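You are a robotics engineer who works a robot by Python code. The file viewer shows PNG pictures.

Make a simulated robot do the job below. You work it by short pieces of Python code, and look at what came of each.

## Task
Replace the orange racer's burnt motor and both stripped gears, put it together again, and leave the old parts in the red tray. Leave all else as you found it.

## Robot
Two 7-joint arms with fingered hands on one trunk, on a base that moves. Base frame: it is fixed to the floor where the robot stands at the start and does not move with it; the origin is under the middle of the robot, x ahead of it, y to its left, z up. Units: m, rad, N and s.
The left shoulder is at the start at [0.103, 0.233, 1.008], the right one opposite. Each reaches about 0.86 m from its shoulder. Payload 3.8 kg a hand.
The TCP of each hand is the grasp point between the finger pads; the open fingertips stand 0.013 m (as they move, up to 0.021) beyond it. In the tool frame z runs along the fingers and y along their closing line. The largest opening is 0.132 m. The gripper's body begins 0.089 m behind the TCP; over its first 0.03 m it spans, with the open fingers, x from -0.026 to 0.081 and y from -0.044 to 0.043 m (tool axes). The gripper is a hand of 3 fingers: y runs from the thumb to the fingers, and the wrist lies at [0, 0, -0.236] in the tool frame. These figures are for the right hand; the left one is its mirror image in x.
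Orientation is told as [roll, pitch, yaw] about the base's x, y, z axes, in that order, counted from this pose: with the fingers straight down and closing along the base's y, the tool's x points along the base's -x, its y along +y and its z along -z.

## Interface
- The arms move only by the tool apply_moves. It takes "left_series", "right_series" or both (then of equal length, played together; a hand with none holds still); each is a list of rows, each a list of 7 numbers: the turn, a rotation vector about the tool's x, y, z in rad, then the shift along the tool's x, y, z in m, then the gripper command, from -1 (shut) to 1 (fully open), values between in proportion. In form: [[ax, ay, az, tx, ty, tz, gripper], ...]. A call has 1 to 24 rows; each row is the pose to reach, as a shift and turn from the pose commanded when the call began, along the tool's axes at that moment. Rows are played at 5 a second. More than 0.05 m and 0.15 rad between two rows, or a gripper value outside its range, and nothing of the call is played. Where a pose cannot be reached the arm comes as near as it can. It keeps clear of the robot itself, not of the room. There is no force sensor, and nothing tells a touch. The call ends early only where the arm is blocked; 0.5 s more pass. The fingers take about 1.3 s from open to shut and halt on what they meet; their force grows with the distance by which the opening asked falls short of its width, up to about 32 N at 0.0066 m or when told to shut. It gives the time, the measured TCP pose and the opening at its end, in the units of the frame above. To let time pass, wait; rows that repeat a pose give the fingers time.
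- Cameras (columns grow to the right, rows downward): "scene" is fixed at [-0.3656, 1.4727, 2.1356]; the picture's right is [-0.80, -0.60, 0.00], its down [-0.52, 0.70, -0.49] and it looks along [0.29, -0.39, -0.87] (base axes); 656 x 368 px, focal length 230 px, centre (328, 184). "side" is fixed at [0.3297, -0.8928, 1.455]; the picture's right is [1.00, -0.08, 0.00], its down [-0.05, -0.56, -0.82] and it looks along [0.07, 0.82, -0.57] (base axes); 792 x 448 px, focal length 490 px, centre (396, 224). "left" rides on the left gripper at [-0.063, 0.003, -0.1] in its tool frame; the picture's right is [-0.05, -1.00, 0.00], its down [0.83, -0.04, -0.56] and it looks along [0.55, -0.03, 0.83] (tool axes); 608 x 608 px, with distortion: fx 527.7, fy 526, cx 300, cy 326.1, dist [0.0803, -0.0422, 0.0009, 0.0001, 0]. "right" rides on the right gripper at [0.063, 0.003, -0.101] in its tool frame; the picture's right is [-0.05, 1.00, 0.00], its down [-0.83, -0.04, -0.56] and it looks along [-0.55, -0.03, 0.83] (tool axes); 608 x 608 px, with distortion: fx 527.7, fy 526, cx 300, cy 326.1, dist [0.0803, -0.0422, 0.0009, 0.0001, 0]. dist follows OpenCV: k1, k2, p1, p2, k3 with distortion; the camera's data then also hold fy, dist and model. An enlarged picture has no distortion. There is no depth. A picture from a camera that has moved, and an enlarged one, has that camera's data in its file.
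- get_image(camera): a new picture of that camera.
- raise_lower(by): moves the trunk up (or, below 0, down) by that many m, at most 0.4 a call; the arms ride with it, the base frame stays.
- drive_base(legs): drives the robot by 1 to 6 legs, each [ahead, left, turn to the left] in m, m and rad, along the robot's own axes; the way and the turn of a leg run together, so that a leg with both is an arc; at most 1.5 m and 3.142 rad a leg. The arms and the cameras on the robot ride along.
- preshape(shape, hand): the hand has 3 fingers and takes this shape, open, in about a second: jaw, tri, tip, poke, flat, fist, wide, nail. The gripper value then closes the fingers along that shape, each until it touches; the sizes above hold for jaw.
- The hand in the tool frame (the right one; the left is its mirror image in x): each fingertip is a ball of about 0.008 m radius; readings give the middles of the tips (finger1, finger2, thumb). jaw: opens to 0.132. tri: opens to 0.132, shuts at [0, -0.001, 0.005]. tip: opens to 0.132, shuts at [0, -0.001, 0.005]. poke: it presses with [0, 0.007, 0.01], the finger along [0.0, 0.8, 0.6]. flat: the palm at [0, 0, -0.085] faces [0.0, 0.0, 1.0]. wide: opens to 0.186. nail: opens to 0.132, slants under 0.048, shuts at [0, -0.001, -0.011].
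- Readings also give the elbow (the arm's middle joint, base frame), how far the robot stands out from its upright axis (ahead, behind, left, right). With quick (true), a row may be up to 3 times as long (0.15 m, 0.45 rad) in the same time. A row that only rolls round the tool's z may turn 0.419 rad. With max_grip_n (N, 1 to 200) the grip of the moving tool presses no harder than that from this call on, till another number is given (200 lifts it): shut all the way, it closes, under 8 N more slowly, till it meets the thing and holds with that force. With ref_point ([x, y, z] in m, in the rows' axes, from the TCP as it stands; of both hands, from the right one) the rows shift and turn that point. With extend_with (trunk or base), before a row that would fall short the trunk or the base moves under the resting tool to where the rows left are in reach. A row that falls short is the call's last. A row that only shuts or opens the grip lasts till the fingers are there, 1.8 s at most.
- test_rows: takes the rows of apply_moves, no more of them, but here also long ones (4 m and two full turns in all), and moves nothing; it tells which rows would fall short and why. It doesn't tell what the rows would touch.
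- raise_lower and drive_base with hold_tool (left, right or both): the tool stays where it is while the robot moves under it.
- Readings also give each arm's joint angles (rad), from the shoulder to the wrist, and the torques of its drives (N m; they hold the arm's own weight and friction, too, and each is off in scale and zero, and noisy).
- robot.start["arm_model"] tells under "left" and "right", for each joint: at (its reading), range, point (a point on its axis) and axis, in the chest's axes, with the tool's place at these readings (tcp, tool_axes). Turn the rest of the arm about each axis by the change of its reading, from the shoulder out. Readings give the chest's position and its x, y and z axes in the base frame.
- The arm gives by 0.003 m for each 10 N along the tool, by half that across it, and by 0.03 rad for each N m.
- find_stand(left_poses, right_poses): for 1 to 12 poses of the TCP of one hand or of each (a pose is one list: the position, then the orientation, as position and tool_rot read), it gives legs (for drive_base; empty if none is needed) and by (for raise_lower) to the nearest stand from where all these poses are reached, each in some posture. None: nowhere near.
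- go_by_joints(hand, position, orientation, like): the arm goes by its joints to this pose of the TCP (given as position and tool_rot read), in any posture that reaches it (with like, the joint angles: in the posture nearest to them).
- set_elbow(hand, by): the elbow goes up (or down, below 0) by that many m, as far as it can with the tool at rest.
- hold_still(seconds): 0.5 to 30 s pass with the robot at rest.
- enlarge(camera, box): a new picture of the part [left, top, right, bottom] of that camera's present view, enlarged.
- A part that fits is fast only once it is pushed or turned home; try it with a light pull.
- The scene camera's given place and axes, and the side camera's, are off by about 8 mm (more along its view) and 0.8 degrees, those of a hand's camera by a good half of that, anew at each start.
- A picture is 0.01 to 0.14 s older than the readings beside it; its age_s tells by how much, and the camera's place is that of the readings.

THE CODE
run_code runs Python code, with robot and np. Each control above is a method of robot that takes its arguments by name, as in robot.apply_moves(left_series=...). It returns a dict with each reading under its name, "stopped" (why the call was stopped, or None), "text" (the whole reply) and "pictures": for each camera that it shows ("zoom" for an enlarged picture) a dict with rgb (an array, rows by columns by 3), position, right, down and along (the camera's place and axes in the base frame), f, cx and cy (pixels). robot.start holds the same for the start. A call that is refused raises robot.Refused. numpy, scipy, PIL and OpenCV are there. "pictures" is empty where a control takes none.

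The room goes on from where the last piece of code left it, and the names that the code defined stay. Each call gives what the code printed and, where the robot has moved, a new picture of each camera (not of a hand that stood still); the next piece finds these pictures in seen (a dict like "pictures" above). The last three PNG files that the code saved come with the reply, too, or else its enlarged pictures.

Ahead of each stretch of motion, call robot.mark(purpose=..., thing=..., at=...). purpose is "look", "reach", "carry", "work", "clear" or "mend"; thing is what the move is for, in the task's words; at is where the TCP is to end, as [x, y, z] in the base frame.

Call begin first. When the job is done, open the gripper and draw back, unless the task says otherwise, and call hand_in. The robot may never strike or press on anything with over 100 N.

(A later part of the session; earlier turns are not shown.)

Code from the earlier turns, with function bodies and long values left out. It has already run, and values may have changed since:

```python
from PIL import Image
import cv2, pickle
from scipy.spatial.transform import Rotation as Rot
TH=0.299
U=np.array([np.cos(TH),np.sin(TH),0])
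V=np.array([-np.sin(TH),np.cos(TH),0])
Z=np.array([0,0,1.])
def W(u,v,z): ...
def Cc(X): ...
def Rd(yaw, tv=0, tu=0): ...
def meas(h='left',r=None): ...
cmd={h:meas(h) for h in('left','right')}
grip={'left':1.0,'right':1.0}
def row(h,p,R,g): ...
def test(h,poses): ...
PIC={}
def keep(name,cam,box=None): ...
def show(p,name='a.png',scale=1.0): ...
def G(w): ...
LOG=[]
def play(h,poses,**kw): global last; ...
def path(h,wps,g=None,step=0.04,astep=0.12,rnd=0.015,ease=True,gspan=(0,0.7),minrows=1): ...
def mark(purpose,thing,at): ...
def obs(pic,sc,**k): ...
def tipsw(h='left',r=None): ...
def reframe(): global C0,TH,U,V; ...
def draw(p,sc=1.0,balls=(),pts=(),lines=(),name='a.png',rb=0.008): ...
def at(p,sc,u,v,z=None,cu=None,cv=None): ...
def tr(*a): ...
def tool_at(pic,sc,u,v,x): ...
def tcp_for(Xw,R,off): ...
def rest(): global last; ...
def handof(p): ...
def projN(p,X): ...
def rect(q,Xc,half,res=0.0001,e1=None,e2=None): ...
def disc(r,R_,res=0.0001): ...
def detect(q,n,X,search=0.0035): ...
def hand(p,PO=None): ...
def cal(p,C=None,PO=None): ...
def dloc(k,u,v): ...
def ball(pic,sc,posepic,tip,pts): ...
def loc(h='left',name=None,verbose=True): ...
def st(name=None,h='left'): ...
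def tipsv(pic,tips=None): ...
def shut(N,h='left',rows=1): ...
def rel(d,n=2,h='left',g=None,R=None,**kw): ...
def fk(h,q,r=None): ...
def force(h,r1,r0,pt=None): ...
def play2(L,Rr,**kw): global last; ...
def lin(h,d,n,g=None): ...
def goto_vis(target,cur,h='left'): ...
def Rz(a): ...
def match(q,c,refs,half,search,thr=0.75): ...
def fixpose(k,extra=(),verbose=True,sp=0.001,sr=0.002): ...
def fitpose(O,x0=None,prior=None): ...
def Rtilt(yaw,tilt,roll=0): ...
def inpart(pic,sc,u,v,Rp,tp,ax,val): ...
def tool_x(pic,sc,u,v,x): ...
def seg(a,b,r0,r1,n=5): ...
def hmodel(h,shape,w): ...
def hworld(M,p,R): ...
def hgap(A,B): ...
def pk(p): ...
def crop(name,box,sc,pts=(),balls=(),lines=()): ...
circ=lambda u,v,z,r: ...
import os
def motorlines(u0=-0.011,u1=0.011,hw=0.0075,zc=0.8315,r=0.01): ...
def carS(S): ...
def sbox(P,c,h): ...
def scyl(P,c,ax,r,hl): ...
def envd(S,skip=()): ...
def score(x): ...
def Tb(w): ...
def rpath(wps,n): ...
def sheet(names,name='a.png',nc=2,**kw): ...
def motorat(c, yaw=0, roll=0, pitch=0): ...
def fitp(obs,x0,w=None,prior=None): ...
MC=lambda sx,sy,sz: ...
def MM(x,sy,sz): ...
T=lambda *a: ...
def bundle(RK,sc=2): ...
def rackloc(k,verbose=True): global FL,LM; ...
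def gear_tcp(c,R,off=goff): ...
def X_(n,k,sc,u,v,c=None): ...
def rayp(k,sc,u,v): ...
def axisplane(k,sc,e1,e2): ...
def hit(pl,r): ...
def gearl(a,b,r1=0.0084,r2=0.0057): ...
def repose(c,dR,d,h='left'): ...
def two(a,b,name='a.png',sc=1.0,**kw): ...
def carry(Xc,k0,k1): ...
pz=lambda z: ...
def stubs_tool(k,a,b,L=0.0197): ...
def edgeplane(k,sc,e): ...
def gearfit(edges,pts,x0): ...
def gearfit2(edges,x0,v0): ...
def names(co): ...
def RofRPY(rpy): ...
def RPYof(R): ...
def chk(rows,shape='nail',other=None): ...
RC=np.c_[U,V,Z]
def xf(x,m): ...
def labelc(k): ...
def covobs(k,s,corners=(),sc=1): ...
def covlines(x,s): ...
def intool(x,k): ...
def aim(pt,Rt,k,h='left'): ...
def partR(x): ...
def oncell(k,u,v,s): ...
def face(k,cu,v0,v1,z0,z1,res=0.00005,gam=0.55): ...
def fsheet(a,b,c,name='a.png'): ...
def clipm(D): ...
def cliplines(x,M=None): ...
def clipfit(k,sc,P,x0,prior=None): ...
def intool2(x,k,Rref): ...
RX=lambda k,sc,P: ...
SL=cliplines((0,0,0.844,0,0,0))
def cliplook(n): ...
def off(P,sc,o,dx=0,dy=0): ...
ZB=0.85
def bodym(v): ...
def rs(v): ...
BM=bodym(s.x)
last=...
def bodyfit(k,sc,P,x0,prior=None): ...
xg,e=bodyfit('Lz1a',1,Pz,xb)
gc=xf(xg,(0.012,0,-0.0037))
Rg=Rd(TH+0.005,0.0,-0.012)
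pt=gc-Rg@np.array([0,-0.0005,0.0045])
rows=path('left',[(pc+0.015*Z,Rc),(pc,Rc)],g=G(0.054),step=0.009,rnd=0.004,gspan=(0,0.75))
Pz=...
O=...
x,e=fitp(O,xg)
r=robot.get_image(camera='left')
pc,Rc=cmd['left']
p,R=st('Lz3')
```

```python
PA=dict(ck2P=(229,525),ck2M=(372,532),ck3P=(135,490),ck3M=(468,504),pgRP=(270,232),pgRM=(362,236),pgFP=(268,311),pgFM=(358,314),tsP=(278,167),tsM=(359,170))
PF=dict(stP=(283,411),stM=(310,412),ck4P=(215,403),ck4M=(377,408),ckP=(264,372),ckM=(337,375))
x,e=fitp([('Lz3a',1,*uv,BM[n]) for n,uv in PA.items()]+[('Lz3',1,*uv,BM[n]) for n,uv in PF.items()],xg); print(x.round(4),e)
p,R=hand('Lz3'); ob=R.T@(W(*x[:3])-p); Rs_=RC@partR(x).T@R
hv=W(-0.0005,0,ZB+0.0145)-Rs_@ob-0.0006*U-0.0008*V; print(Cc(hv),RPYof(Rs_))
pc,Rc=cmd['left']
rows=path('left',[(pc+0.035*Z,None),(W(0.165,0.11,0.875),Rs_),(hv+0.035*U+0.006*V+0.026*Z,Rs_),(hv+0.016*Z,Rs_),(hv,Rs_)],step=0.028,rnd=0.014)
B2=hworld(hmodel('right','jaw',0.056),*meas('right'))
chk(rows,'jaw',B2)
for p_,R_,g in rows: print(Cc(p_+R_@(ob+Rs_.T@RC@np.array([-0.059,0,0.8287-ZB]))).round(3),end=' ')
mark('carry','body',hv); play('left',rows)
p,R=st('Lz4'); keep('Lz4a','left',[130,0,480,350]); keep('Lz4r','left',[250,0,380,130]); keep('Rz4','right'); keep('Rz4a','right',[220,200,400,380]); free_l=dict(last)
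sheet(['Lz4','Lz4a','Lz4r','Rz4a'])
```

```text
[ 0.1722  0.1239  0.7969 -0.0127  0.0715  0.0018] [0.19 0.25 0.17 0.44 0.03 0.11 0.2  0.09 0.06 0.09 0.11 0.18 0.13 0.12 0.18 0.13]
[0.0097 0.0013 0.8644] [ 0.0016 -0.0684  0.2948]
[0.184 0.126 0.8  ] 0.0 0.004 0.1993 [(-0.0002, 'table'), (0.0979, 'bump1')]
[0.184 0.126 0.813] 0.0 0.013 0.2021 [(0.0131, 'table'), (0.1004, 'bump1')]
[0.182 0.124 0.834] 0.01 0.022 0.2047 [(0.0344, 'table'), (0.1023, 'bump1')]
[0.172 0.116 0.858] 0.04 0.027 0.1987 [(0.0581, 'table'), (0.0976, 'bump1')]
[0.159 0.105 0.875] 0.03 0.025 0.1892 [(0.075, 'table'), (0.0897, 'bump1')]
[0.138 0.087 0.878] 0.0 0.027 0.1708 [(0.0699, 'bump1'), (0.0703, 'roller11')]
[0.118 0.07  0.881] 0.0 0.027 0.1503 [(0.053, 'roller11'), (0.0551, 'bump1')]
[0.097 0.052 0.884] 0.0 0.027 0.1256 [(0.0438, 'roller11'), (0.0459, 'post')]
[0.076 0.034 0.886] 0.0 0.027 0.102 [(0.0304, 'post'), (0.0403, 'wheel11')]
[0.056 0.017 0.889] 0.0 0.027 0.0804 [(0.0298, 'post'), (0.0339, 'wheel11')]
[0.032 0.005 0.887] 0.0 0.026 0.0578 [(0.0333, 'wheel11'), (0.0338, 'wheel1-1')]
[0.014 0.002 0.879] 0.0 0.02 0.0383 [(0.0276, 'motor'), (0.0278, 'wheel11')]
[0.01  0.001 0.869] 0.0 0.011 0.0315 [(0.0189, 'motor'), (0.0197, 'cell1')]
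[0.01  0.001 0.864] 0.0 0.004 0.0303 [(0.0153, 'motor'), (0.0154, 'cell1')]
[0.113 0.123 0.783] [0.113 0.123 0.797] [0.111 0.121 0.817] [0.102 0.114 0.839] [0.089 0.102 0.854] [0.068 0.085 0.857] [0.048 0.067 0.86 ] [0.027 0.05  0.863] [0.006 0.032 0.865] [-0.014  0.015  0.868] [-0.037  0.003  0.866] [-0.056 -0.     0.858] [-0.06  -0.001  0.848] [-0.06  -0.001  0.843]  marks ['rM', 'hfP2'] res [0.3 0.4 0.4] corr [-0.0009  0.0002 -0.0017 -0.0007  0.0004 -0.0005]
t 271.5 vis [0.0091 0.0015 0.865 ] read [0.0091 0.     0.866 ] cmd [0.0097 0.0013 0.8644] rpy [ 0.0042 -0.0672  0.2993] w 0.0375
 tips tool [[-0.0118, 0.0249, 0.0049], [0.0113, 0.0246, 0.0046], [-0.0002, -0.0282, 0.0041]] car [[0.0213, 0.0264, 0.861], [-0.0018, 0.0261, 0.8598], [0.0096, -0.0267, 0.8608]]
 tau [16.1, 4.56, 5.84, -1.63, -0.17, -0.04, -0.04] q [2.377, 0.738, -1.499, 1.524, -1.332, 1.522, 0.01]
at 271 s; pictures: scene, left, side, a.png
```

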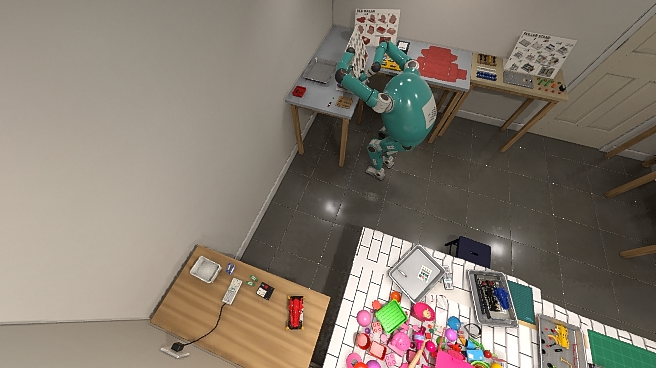

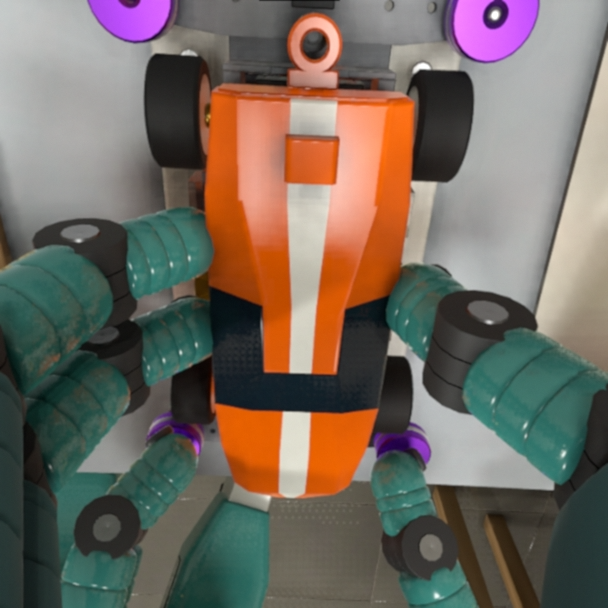

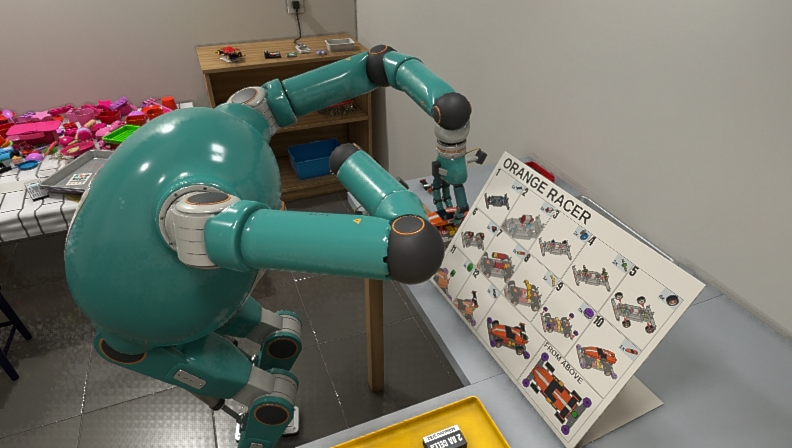

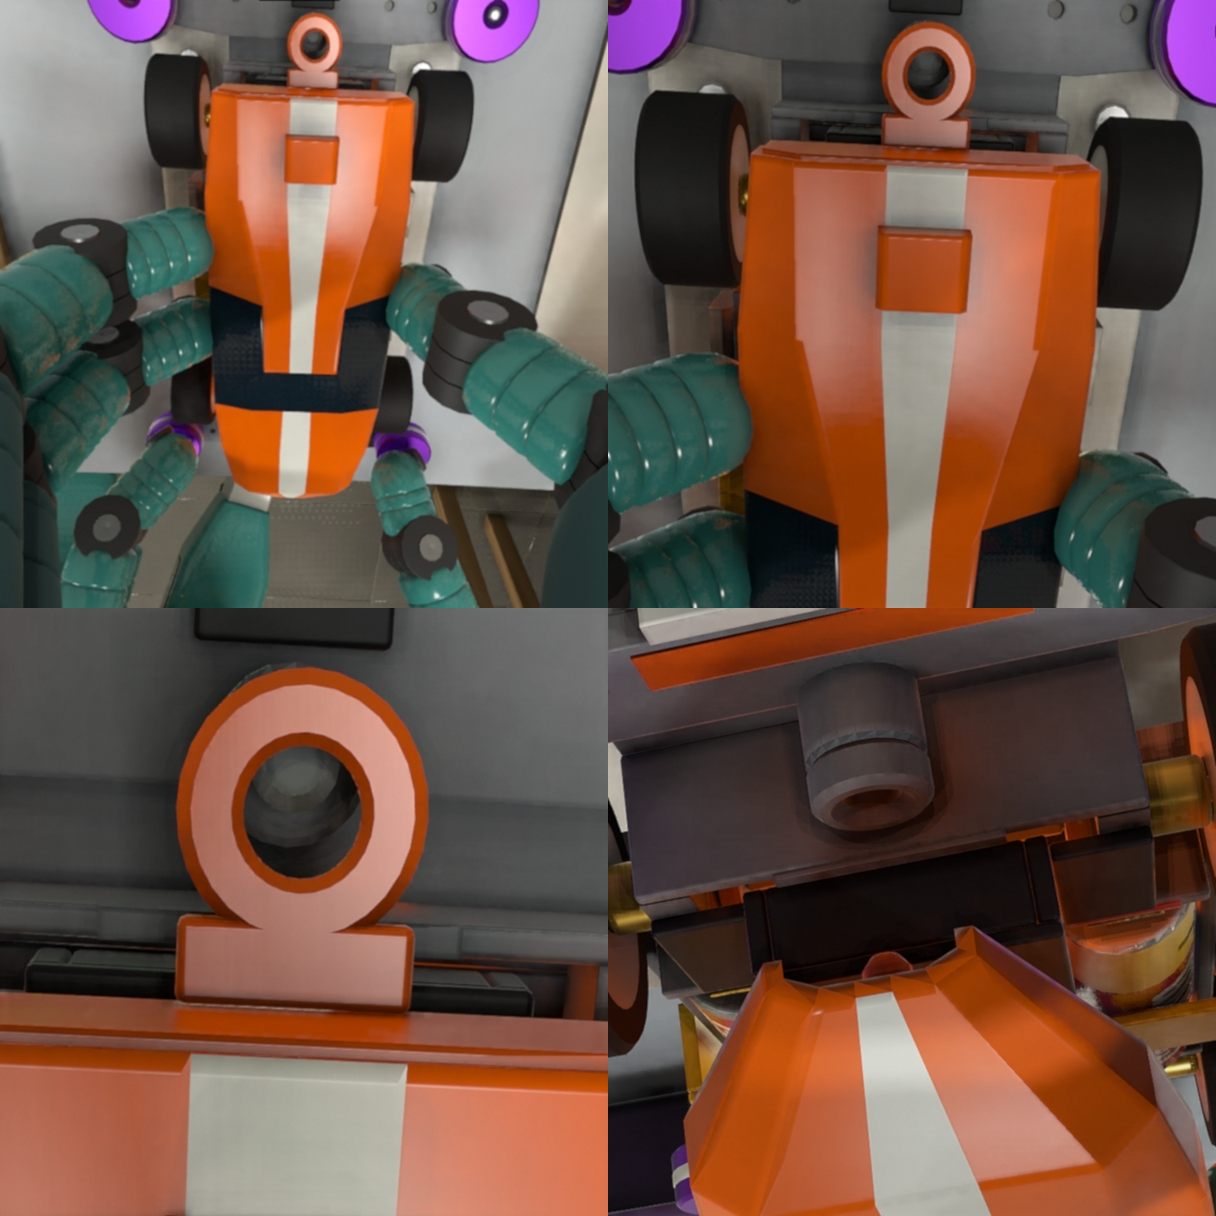

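```python
fixpose('Rz4',sp=0.002,sr=0.01)
print('post',at('Lz4r',1,297,170,z=0.847),'ring',at('Lz4r',1,302,204,z=0.8555))
print('socket',at('Rz4a',1,263,193,z=0.8323),at('Rz4a',1,263,193,cu=-0.059),'pin',at('Rz4a',1,277,345,cu=-0.0605))
x,e=fitp([('Lz4a',1,uv[0]+1,uv[1],BM[n]) for n,uv in PA.items()]+[('Lz4',1,uv[0]+0.3,uv[1],BM[n]) for n,uv in PF.items()],(0,0,0.8645,0,0,0)); print(x.round(4),e); xh=x
print('pin by left',Cc(xf(x,(-0.059,0,0.8287-ZB))),'ring by left',Cc(xf(x,(0.0618,0,0.841-ZB))))
keep('Rz4b','right',[230,260,430,460])
pts=[xf(x,m) for m in BM.values()]+[xf(x,(-0.059,0,0.8287-ZB)),W(-0.059,0,0.8323)]
fixpose('Rb1',sp=0.002,sr=0.01)
Image.fromarray(np.hstack([crop('Rz4b',(0,0,608,608),1.5,pts=pts),crop('Rb1',(230,205,430,405),4.56,pts=[xf((0,0,ZB,0,0,0),m) for m in BM.values()])[:912,:912]])).save('a.png'); os.remove('_t.png')
```

```text
marks ['fP', 'fM', 'hfP1', 'hfM1', 'hfP2'] res [0.7 0.8 0.9] corr [ 0.0031  0.0035 -0.0007  0.0004  0.0006  0.0002]
post [ 0.0605 -0.0002  0.847 ] ring [ 0.0595 -0.0003  0.8555]
socket [-0.0587 -0.0001  0.8323] [-0.059  -0.0001  0.8324] pin [-0.0605 -0.0006  0.8447]
[-0.0016 -0.0008  0.8651  0.0026  0.0012  0.0043] [0.19 0.23 0.15 0.47 0.04 0.11 0.2  0.09 0.06 0.1  0.1  0.18 0.13 0.12 0.16 0.11]
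pin by left [-0.0607 -0.001   0.8439] ring by left [ 0.0601 -0.0005  0.8561]
 marks ['fP', 'hfP1', 'hfM1'] res [0.2 0.4 0.7] corr [-0.0019 -0.0007  0.004   0.0006  0.0008  0.0003]
at 271 s; pictures: a.png
```

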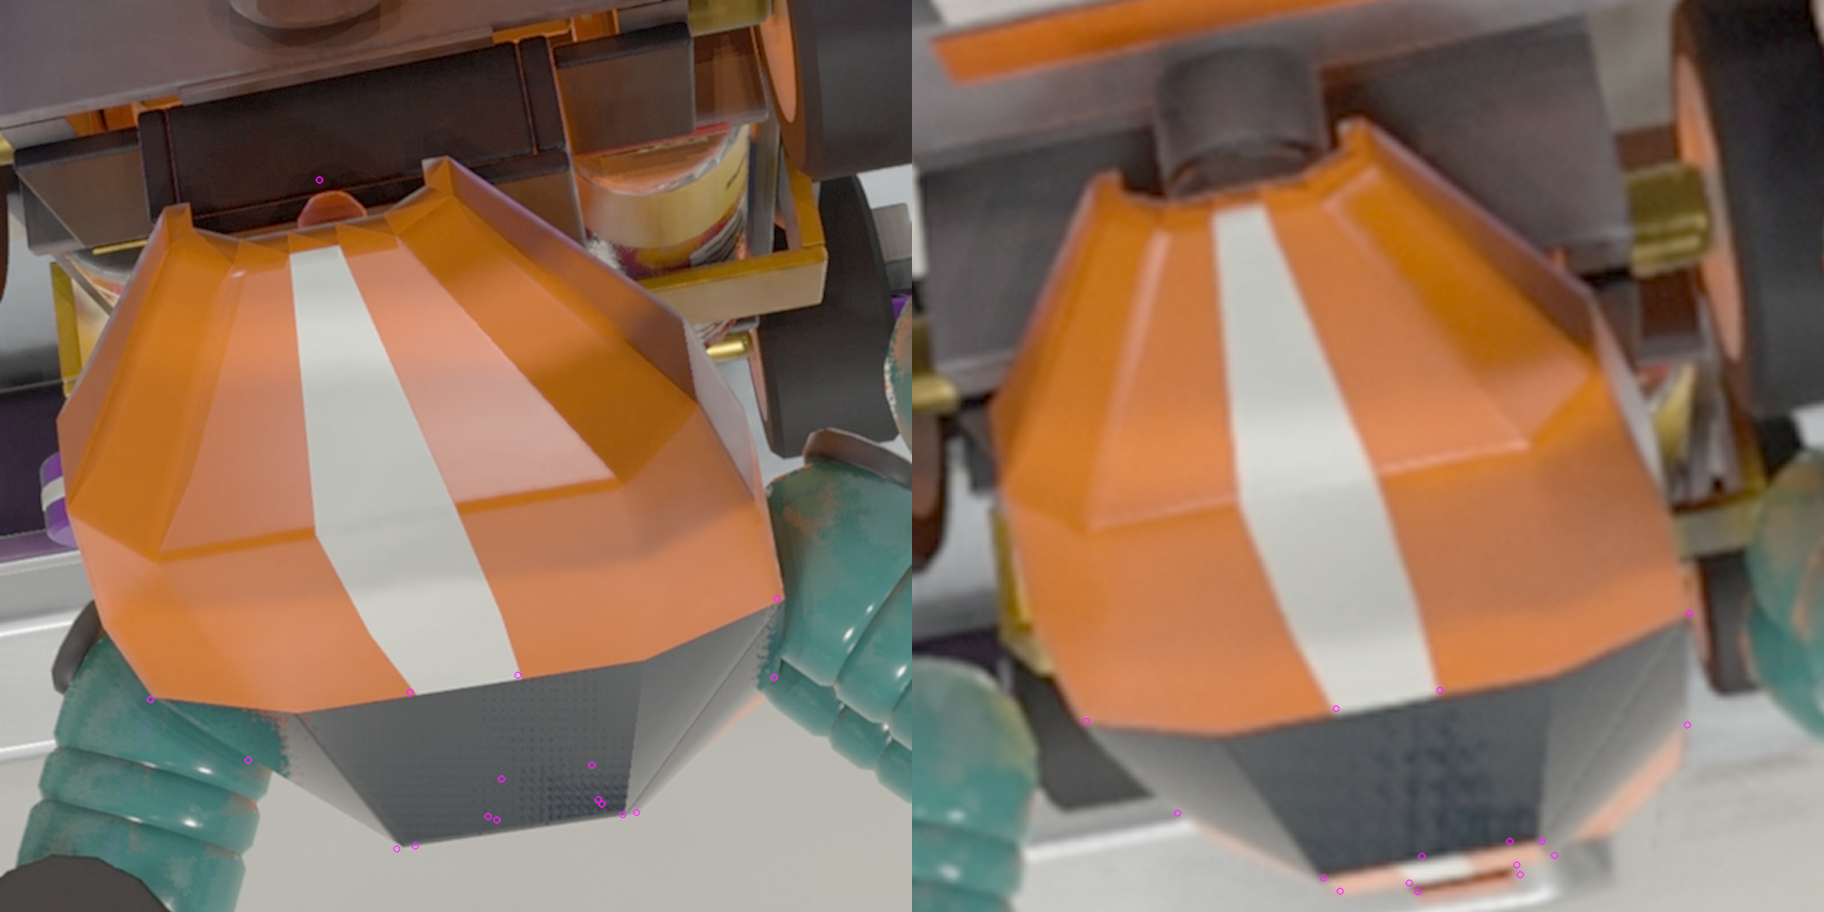

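```python
dR=Rot.from_rotvec(-0.002*U-0.001*V-0.004*Z).as_matrix()
p1,R1=repose(xh[:3],dR,(0.0011,0.0004,-0.0131))
mark('carry','body',p1)
rows=path('left',[(p1+0.010*Z,R1),(p1,R1)],step=0.004,astep=0.06,rnd=0.001,minrows=4); print(len(rows))
play('left',rows)
def bodylook(n):
    global x
    k='Lz%d'%n; p,R=st(k); print(force('left',last,free_l)); keep(k+'a','left',[130,0,480,350]); keep(k+'r','left',[250,0,380,130]); keep('Rz%d'%n,'right'); keep('Rz%db'%n,'right',[230,205,430,405]); fixpose('Rz%d'%n,sp=0.002,sr=0.01)
    pts=[xf((0,0,ZB,0,0,0),m) for m in BM.values()]
    ims=[crop(k+'a',(0,0,608,608),1,pts=pts),crop(k+'r',(0,0,608,608),1),crop('Rz%db'%n,(0,0,608,608),1,pts=pts),crop('Rb1',(230,205,430,405),3.04,pts=pts)]
    ims=[cv2.resize(i,(608,608)) for i in ims]; Image.fromarray(np.vstack([np.hstack(ims[:2]),np.hstack(ims[2:])])).save('a.png'); os.remove('_t.png')
bodylook(5)
```

```text
5
 marks ['rM', 'hrM1', 'hfP2'] res [0.7 1.1 1.9] corr [-0.0003  0.0004 -0.0028 -0.0013  0.0002 -0.0009]
t 272.7 vis [0.0103 0.0022 0.8527] read [0.0102 0.0017 0.853 ] cmd [0.0108 0.0017 0.8513] rpy [ 0.0029 -0.0694  0.2924] w 0.0375
 tips tool [[-0.0118, 0.0249, 0.0049], [0.0113, 0.0246, 0.0046], [-0.0002, -0.0282, 0.0041]] car [[0.0226, 0.027, 0.8487], [-0.0004, 0.0269, 0.8474], [0.0106, -0.026, 0.8485]]
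 tau [15.38, 3.18, 4.98, -1.35, 0.16, 0.08, -0.13] q [2.356, 0.738, -1.506, 1.534, -1.351, 1.503, 0.007]
[-1.2  0.5 -2.1]
 marks ['fP', 'fM', 'hfP1', 'hfM1', 'hfP2'] res [0.6 0.7 1. ] corr [ 0.0028  0.0026 -0.0004  0.0006  0.0005  0.0001]
at 273 s; pictures: scene, left, side, a.png
```

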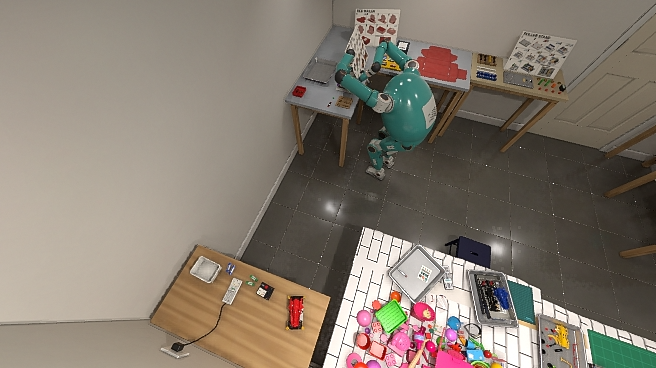

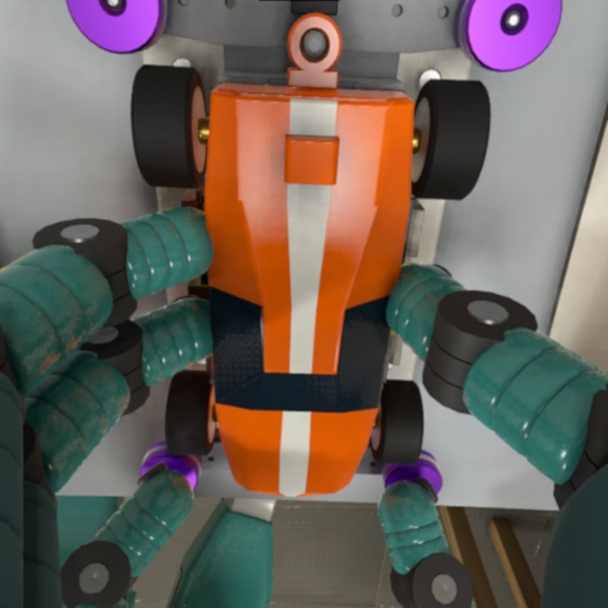

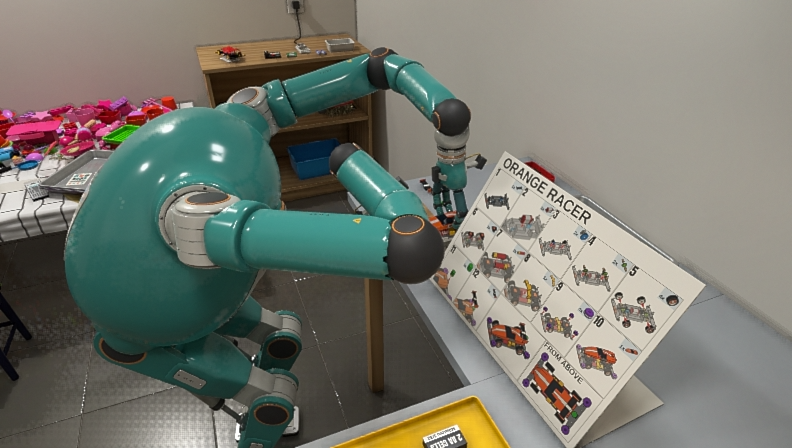

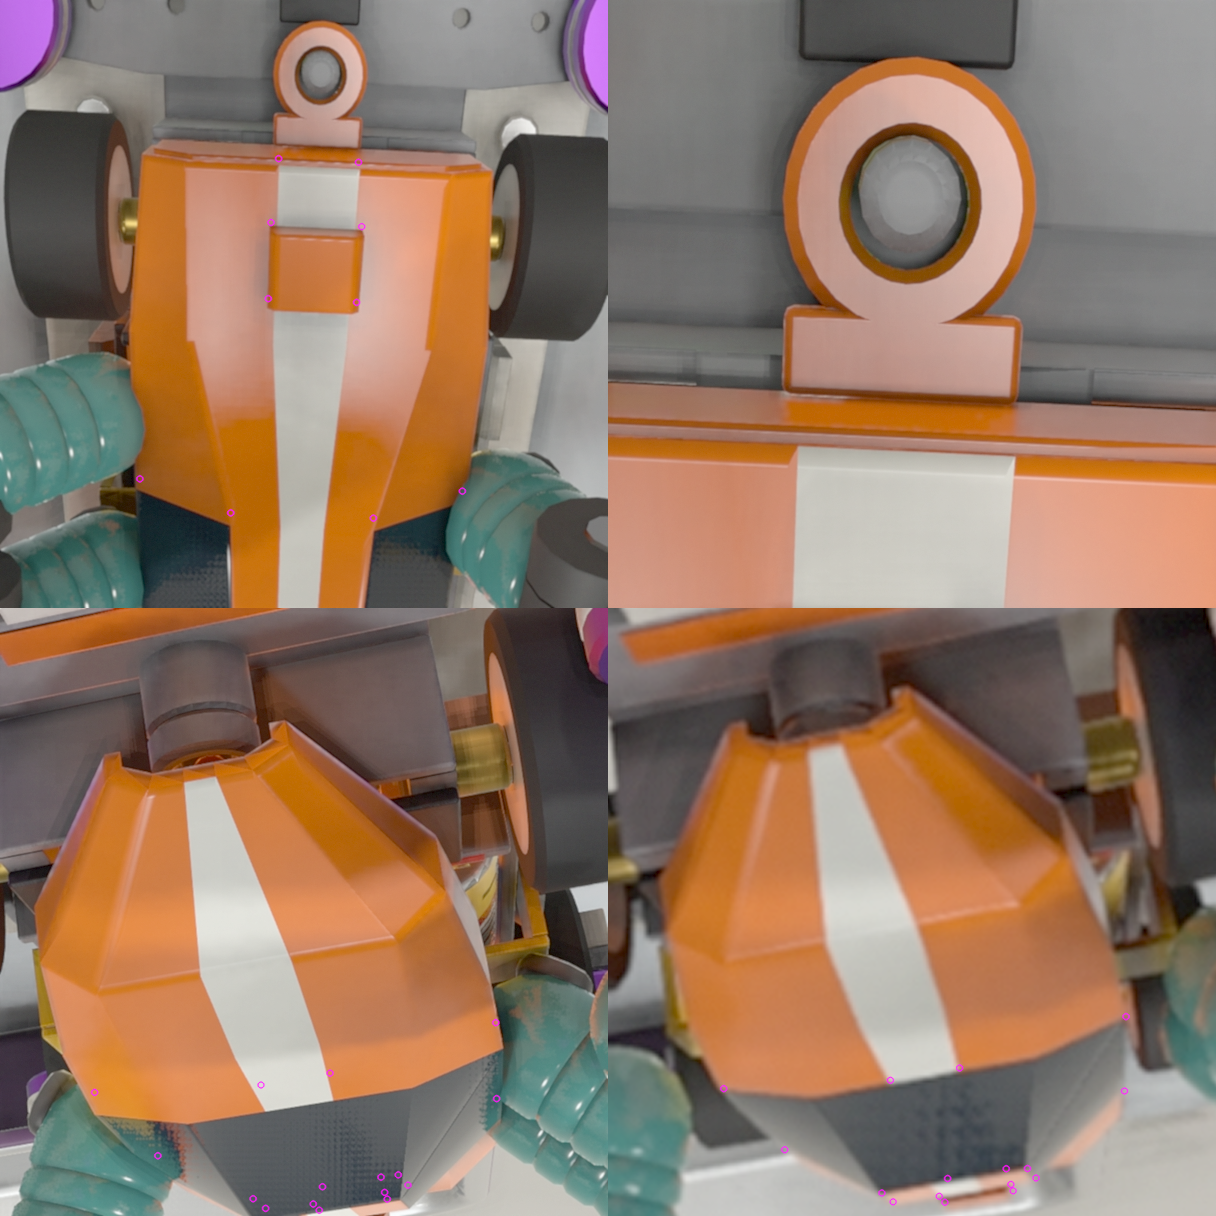

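```python
pa0,Ra0=cmd['left']
mark('work','body',pa0-0.0058*Z)
play('left',[(pa0+0.0002*U-0.0001*V-d*Z,Ra0,grip['left']) for d in (0.0012,0.0028,0.0044,0.0058)])
bodylook(6)
```

```text
marks ['rM', 'hrM1', 'hfP2'] res [0.7 1.  1.3] corr [-0.0006  0.0008 -0.0025 -0.0003  0.0009 -0.0006]
t 273.7 vis [0.0104 0.0021 0.8518] read [0.0095 0.0002 0.8516] cmd [0.011  0.0016 0.8455] rpy [ 0.0031 -0.0706  0.2924] w 0.0377
 tips tool [[-0.0118, 0.0249, 0.0049], [0.0113, 0.0246, 0.0046], [-0.0002, -0.0282, 0.0041]] car [[0.0227, 0.0269, 0.8478], [-0.0004, 0.0268, 0.8465], [0.0107, -0.0261, 0.8476]]
 tau [11.41, 1.5, 3.44, -0.31, 0.16, -0.92, -0.02] q [2.354, 0.737, -1.506, 1.534, -1.354, 1.501, 0.009]
[ -0.8  -3.7 -11. ]
 marks ['fP', 'fM', 'hfP1', 'hfM1', 'hfP2'] res [0.6 0.6 0.7] corr [ 0.0018  0.0015  0.0007 -0.0002  0.0005  0.0009]
at 274 s; pictures: scene, side, a.png
```

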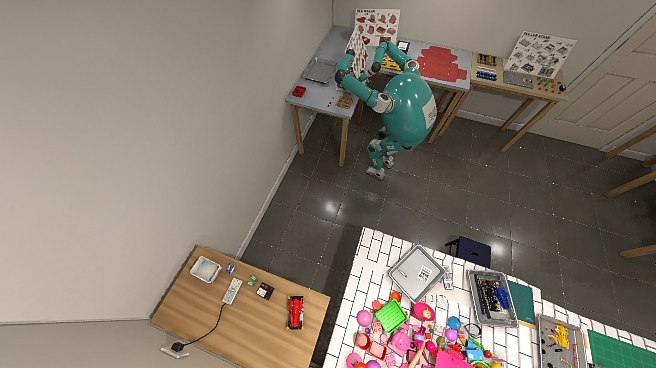

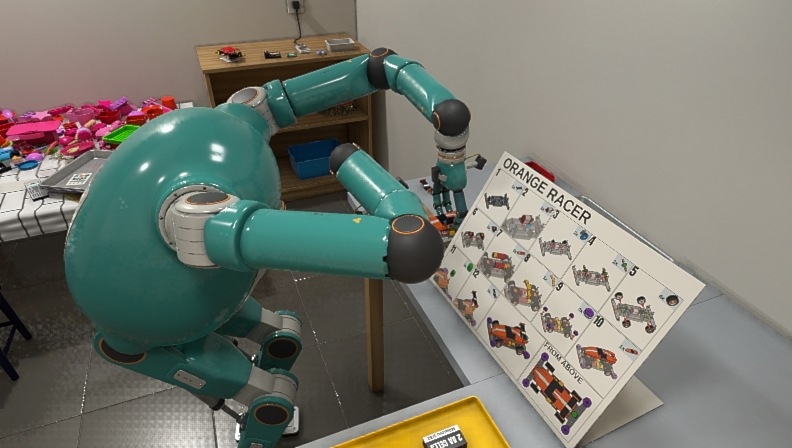

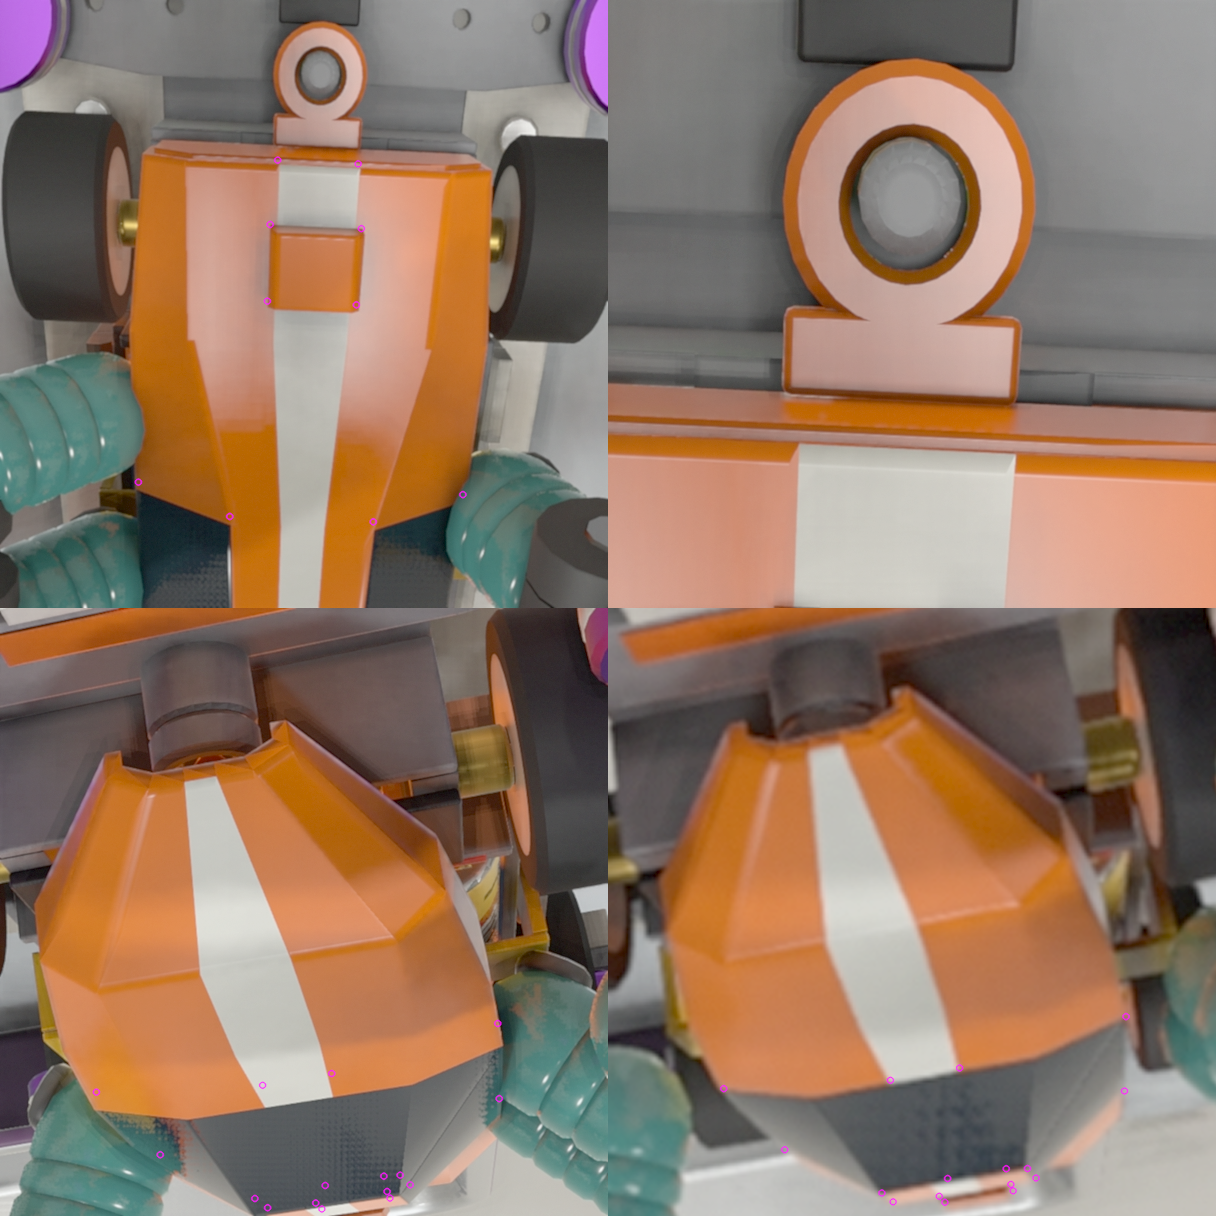

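```python
keep('Rz6c','right',[345,280,447,382]); keep('Rz6d','right',[255,205,357,307]); keep('Lz6c','left',[140,240,260,360])
p,R=hand('Lz6'); balls=[p+R@np.array(t) for t in last['left_fingertips']]
Image.fromarray(np.hstack([crop('Rz6c',(0,0,608,608),1,lines=SL[1:],balls=balls[1:2]),crop('Rz6d',(0,0,608,608),1),crop('Lz6c',(0,0,608,608),1,lines=SL[1:],balls=balls[:2])])).save('a.png'); os.remove('_t.png')
```

```text
at 274 s; pictures: a.png
```

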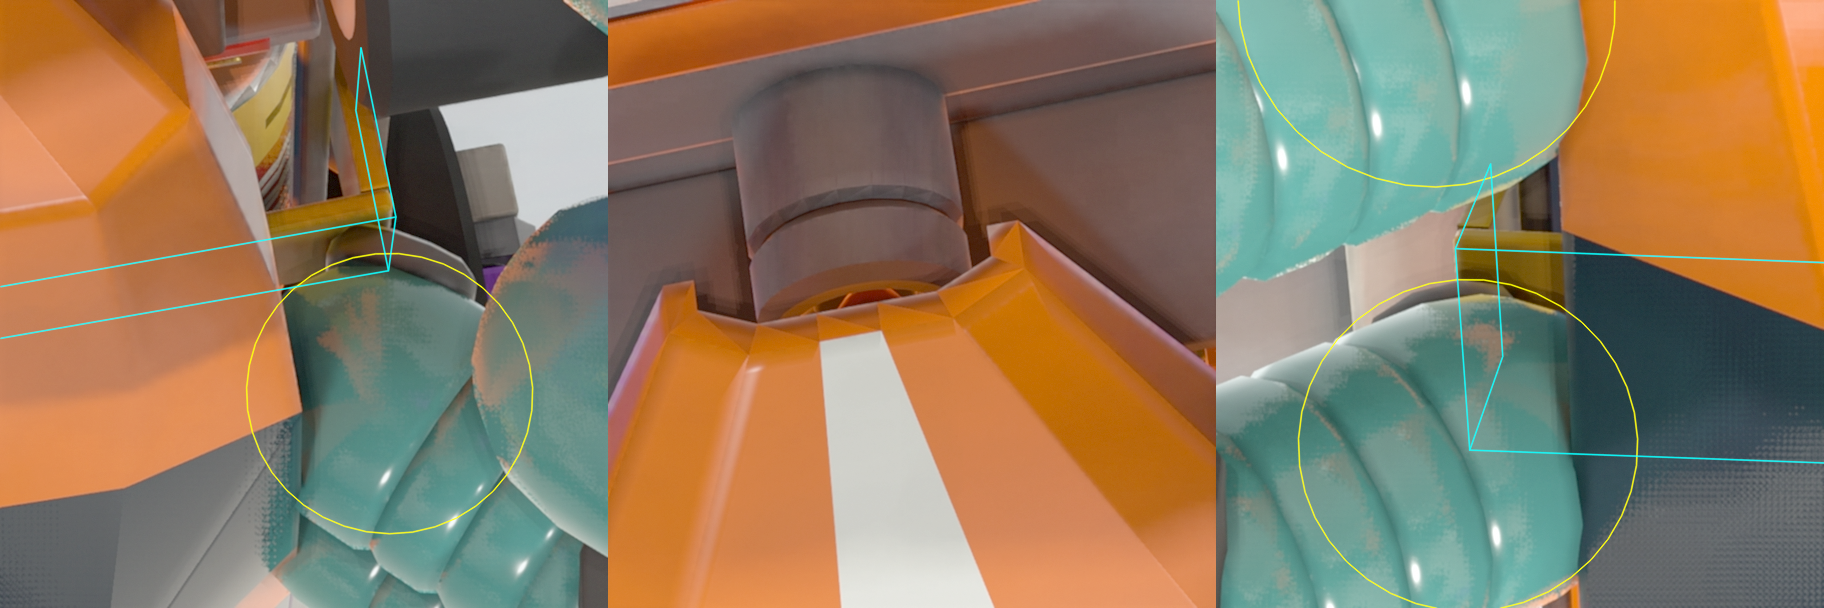

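```python
pa0,Ra0=cmd['left']; pe=pa0+0.0058*Z
Rl=Rd(TH-0.003,0.0,0.0); ph=W(0.0098,0.0016,0.8535)
mark('mend','body',ph)
play('left',[(pa0+0.003*Z,Ra0,grip['left']),(pe,Ra0,grip['left']),(pe,Ra0,G(0.047))])
print(last['left_grip_width'])
play('left',path('left',[(ph,Rl)],step=0.004,astep=0.05,minrows=2))
free_l=dict(last); bodylook(7)
```

```text
0.0446
 no landmarks
t 276.7 vis [0.0079 0.0025 0.8535] read [0.0083 0.0012 0.8531] cmd [0.0098 0.0016 0.8535] rpy [-0.0067 -0.0045  0.3001] w 0.0466
 tips tool [[-0.0124, 0.0306, 0.0046], [0.0128, 0.0323, 0.0045], [0.0001, -0.032, 0.0042]] car [[0.0203, 0.0331, 0.8488], [-0.0049, 0.0348, 0.8488], [0.0078, -0.0295, 0.8496]]
 tau [16.29, 5.6, 6.05, -1.3, -0.1, 0.02, -0.16] q [2.337, 0.74, -1.485, 1.487, -1.3, 1.518, -0.031]
[0. 0. 0.]
 marks ['fP', 'fM', 'hfP1', 'hfM1', 'hfP2'] res [0.6 0.7 0.7] corr [ 0.0024  0.0015  0.0007 -0.0001  0.0006  0.0008]
at 277 s; pictures: scene, left, side, a.png
```

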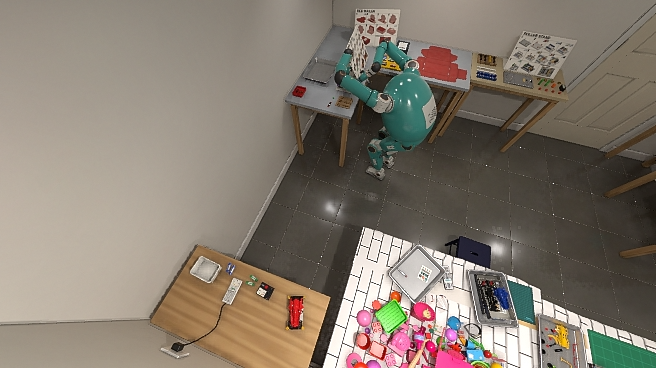

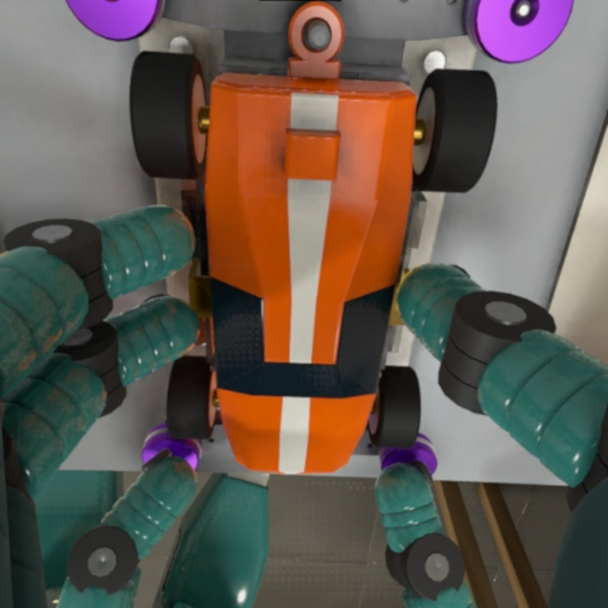

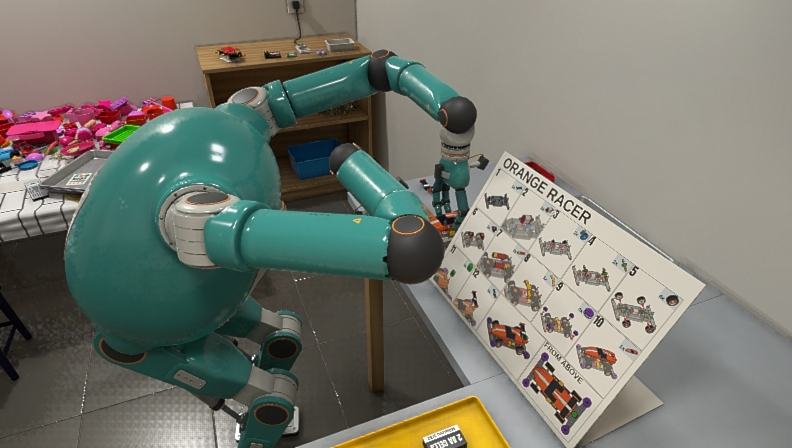

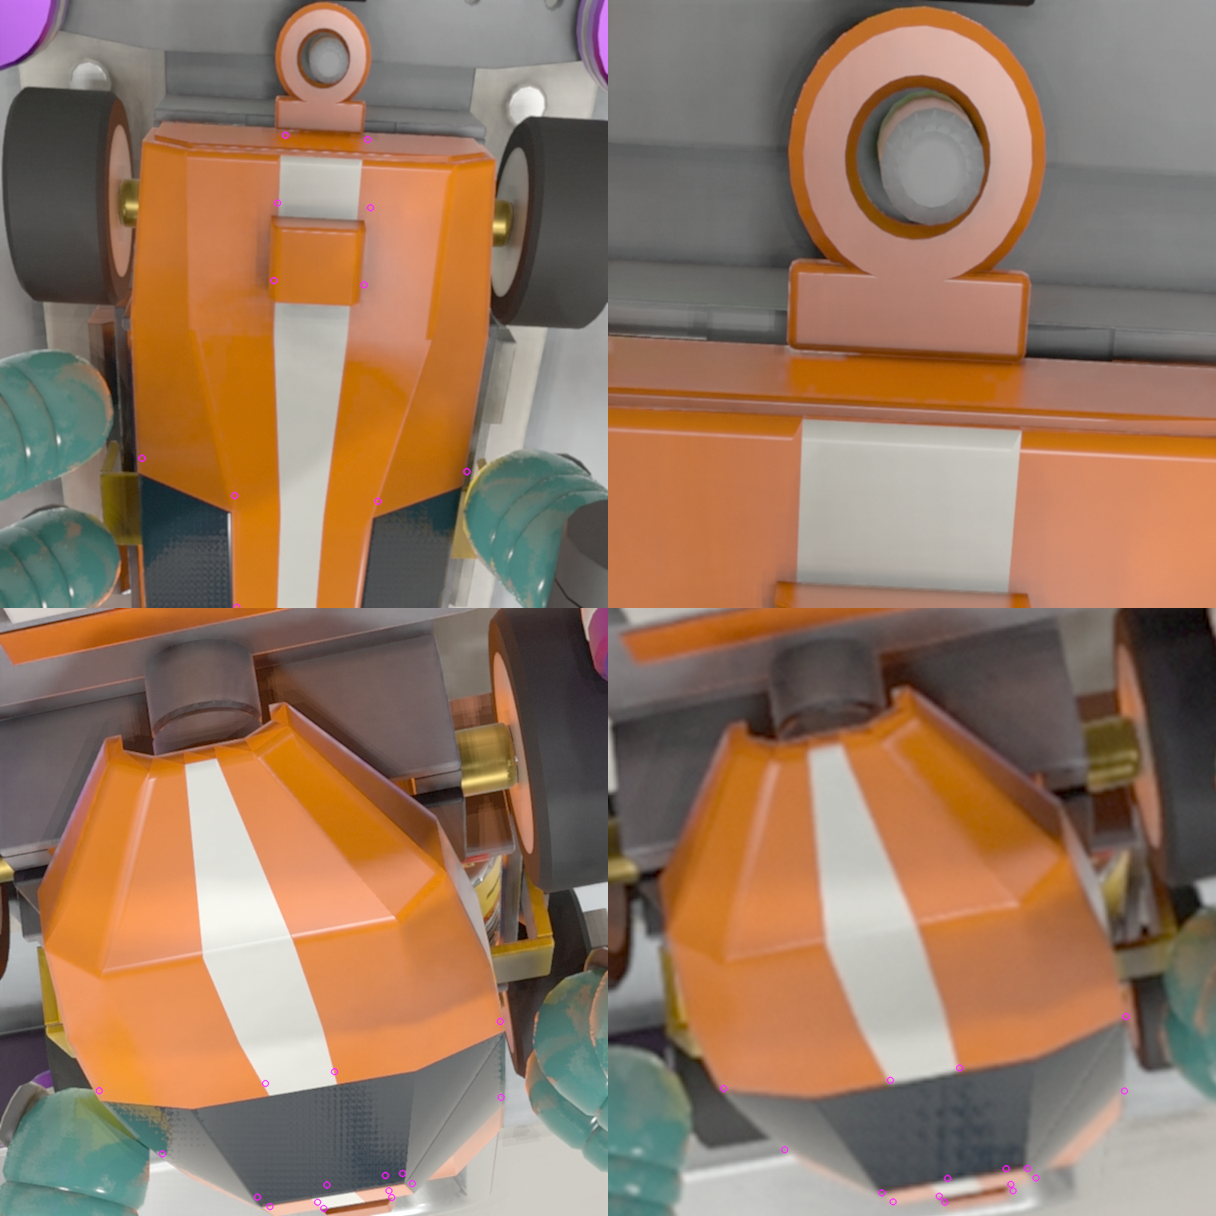

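```python
PA7=dict(ck2P=(232,513),ck2M=(372,519),ck3P=(139,472),ck3M=(465,488),pgRP=(273,226),pgRM=(364,230),pgFP=(270,302),pgFM=(360,305),tsP=(280,157),tsM=(362,160))
PF7=dict(stP=(282.5,396.5),stM=(309.5,398),ck4P=(216,388.5),ck4M=(377,395),ckP=(265,361),ckM=(337,364))
x,e=fitp([('Lz7a',1,*uv,BM[n]) for n,uv in PA7.items()]+[('Lz7',1,*uv,BM[n]) for n,uv in PF7.items()],(0,0,0.851,0,0,0)); print(x.round(4),e)
p,R=hand('Lz7'); print(R.T@(W(*x[:3])-p))
for t in ([-0.012,0.0262,0.0047],[0.012,0.0262,0.0047],[0,-0.0272,0.0042]): print((partR(x).T@(p+R@np.array(t)-W(*x[:3]))+[0,0,ZB]).round(4))
```

```text
[-0.002   0.0003  0.8511 -0.0099  0.006   0.0011] [0.16 0.2  0.32 0.23 0.21 0.2  0.19 0.07 0.11 0.13 0.15 0.24 0.37 0.39 0.23 0.32]
[ 0.0099 -0.0022  0.0024]
[0.022  0.0284 0.8481]
[-0.002   0.0284  0.8478]
[ 0.0099 -0.025   0.8483]
at 277 s; pictures: none, as the robot has not moved
```

```python
pa0,Ra0=cmd['left']; pg=pa0-0.0008*Z-0.0013*V+0.0003*U
mark('mend','body',pg)
play('left',[(pg,Ra0,grip['left']),(pg,Ra0,G(0.030))],max_grip_n=20); print(last['left_grip_width'],last['left_fingertips'])
mark('work','body',pg-0.005*Z)
play('left',[(pg-d*Z,Ra0,grip['left']) for d in (0.0012,0.003,0.005)])
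bodylook(8); keep('Rz8c','right',[345,280,447,382]); show(PIC['Rz8c'],'b.png')
```

```text
0.0379 [[-0.0123, 0.0272, 0.0047], [0.0115, 0.0267, 0.0048], [-0.0004, -0.0268, 0.0031]]
 marks ['rM'] res [0.  0.1] corr [ 0.0004 -0.     -0.0002 -0.0002 -0.0008 -0.0003]
t 279.2 vis [0.0103 0.0014 0.8508] read [ 0.0112 -0.0007  0.8515] cmd [0.0101 0.0003 0.8477] rpy [-0.0033 -0.0053  0.2987] w 0.0382
 tips tool [[-0.0117, 0.0262, 0.0047], [0.0124, 0.0262, 0.0048], [-0.0004, -0.0268, 0.0031]] car [[0.0221, 0.0275, 0.8461], [-0.002, 0.0276, 0.8459], [0.0107, -0.0254, 0.8478]]
 tau [14.21, 2.65, 4.4, -1.03, 0.08, -0.23, -0.05] q [2.334, 0.733, -1.487, 1.48, -1.304, 1.518, -0.033]
[-0.8 -1.3 -5.9]
 marks ['fP', 'fM', 'hfP1', 'hfM1', 'hfP2'] res [0.8 0.9 1.3] corr [ 0.0031  0.0013  0.0005 -0.      0.0006  0.001 ]
at 279 s; pictures: scene, left, side, a.png, b.png
```

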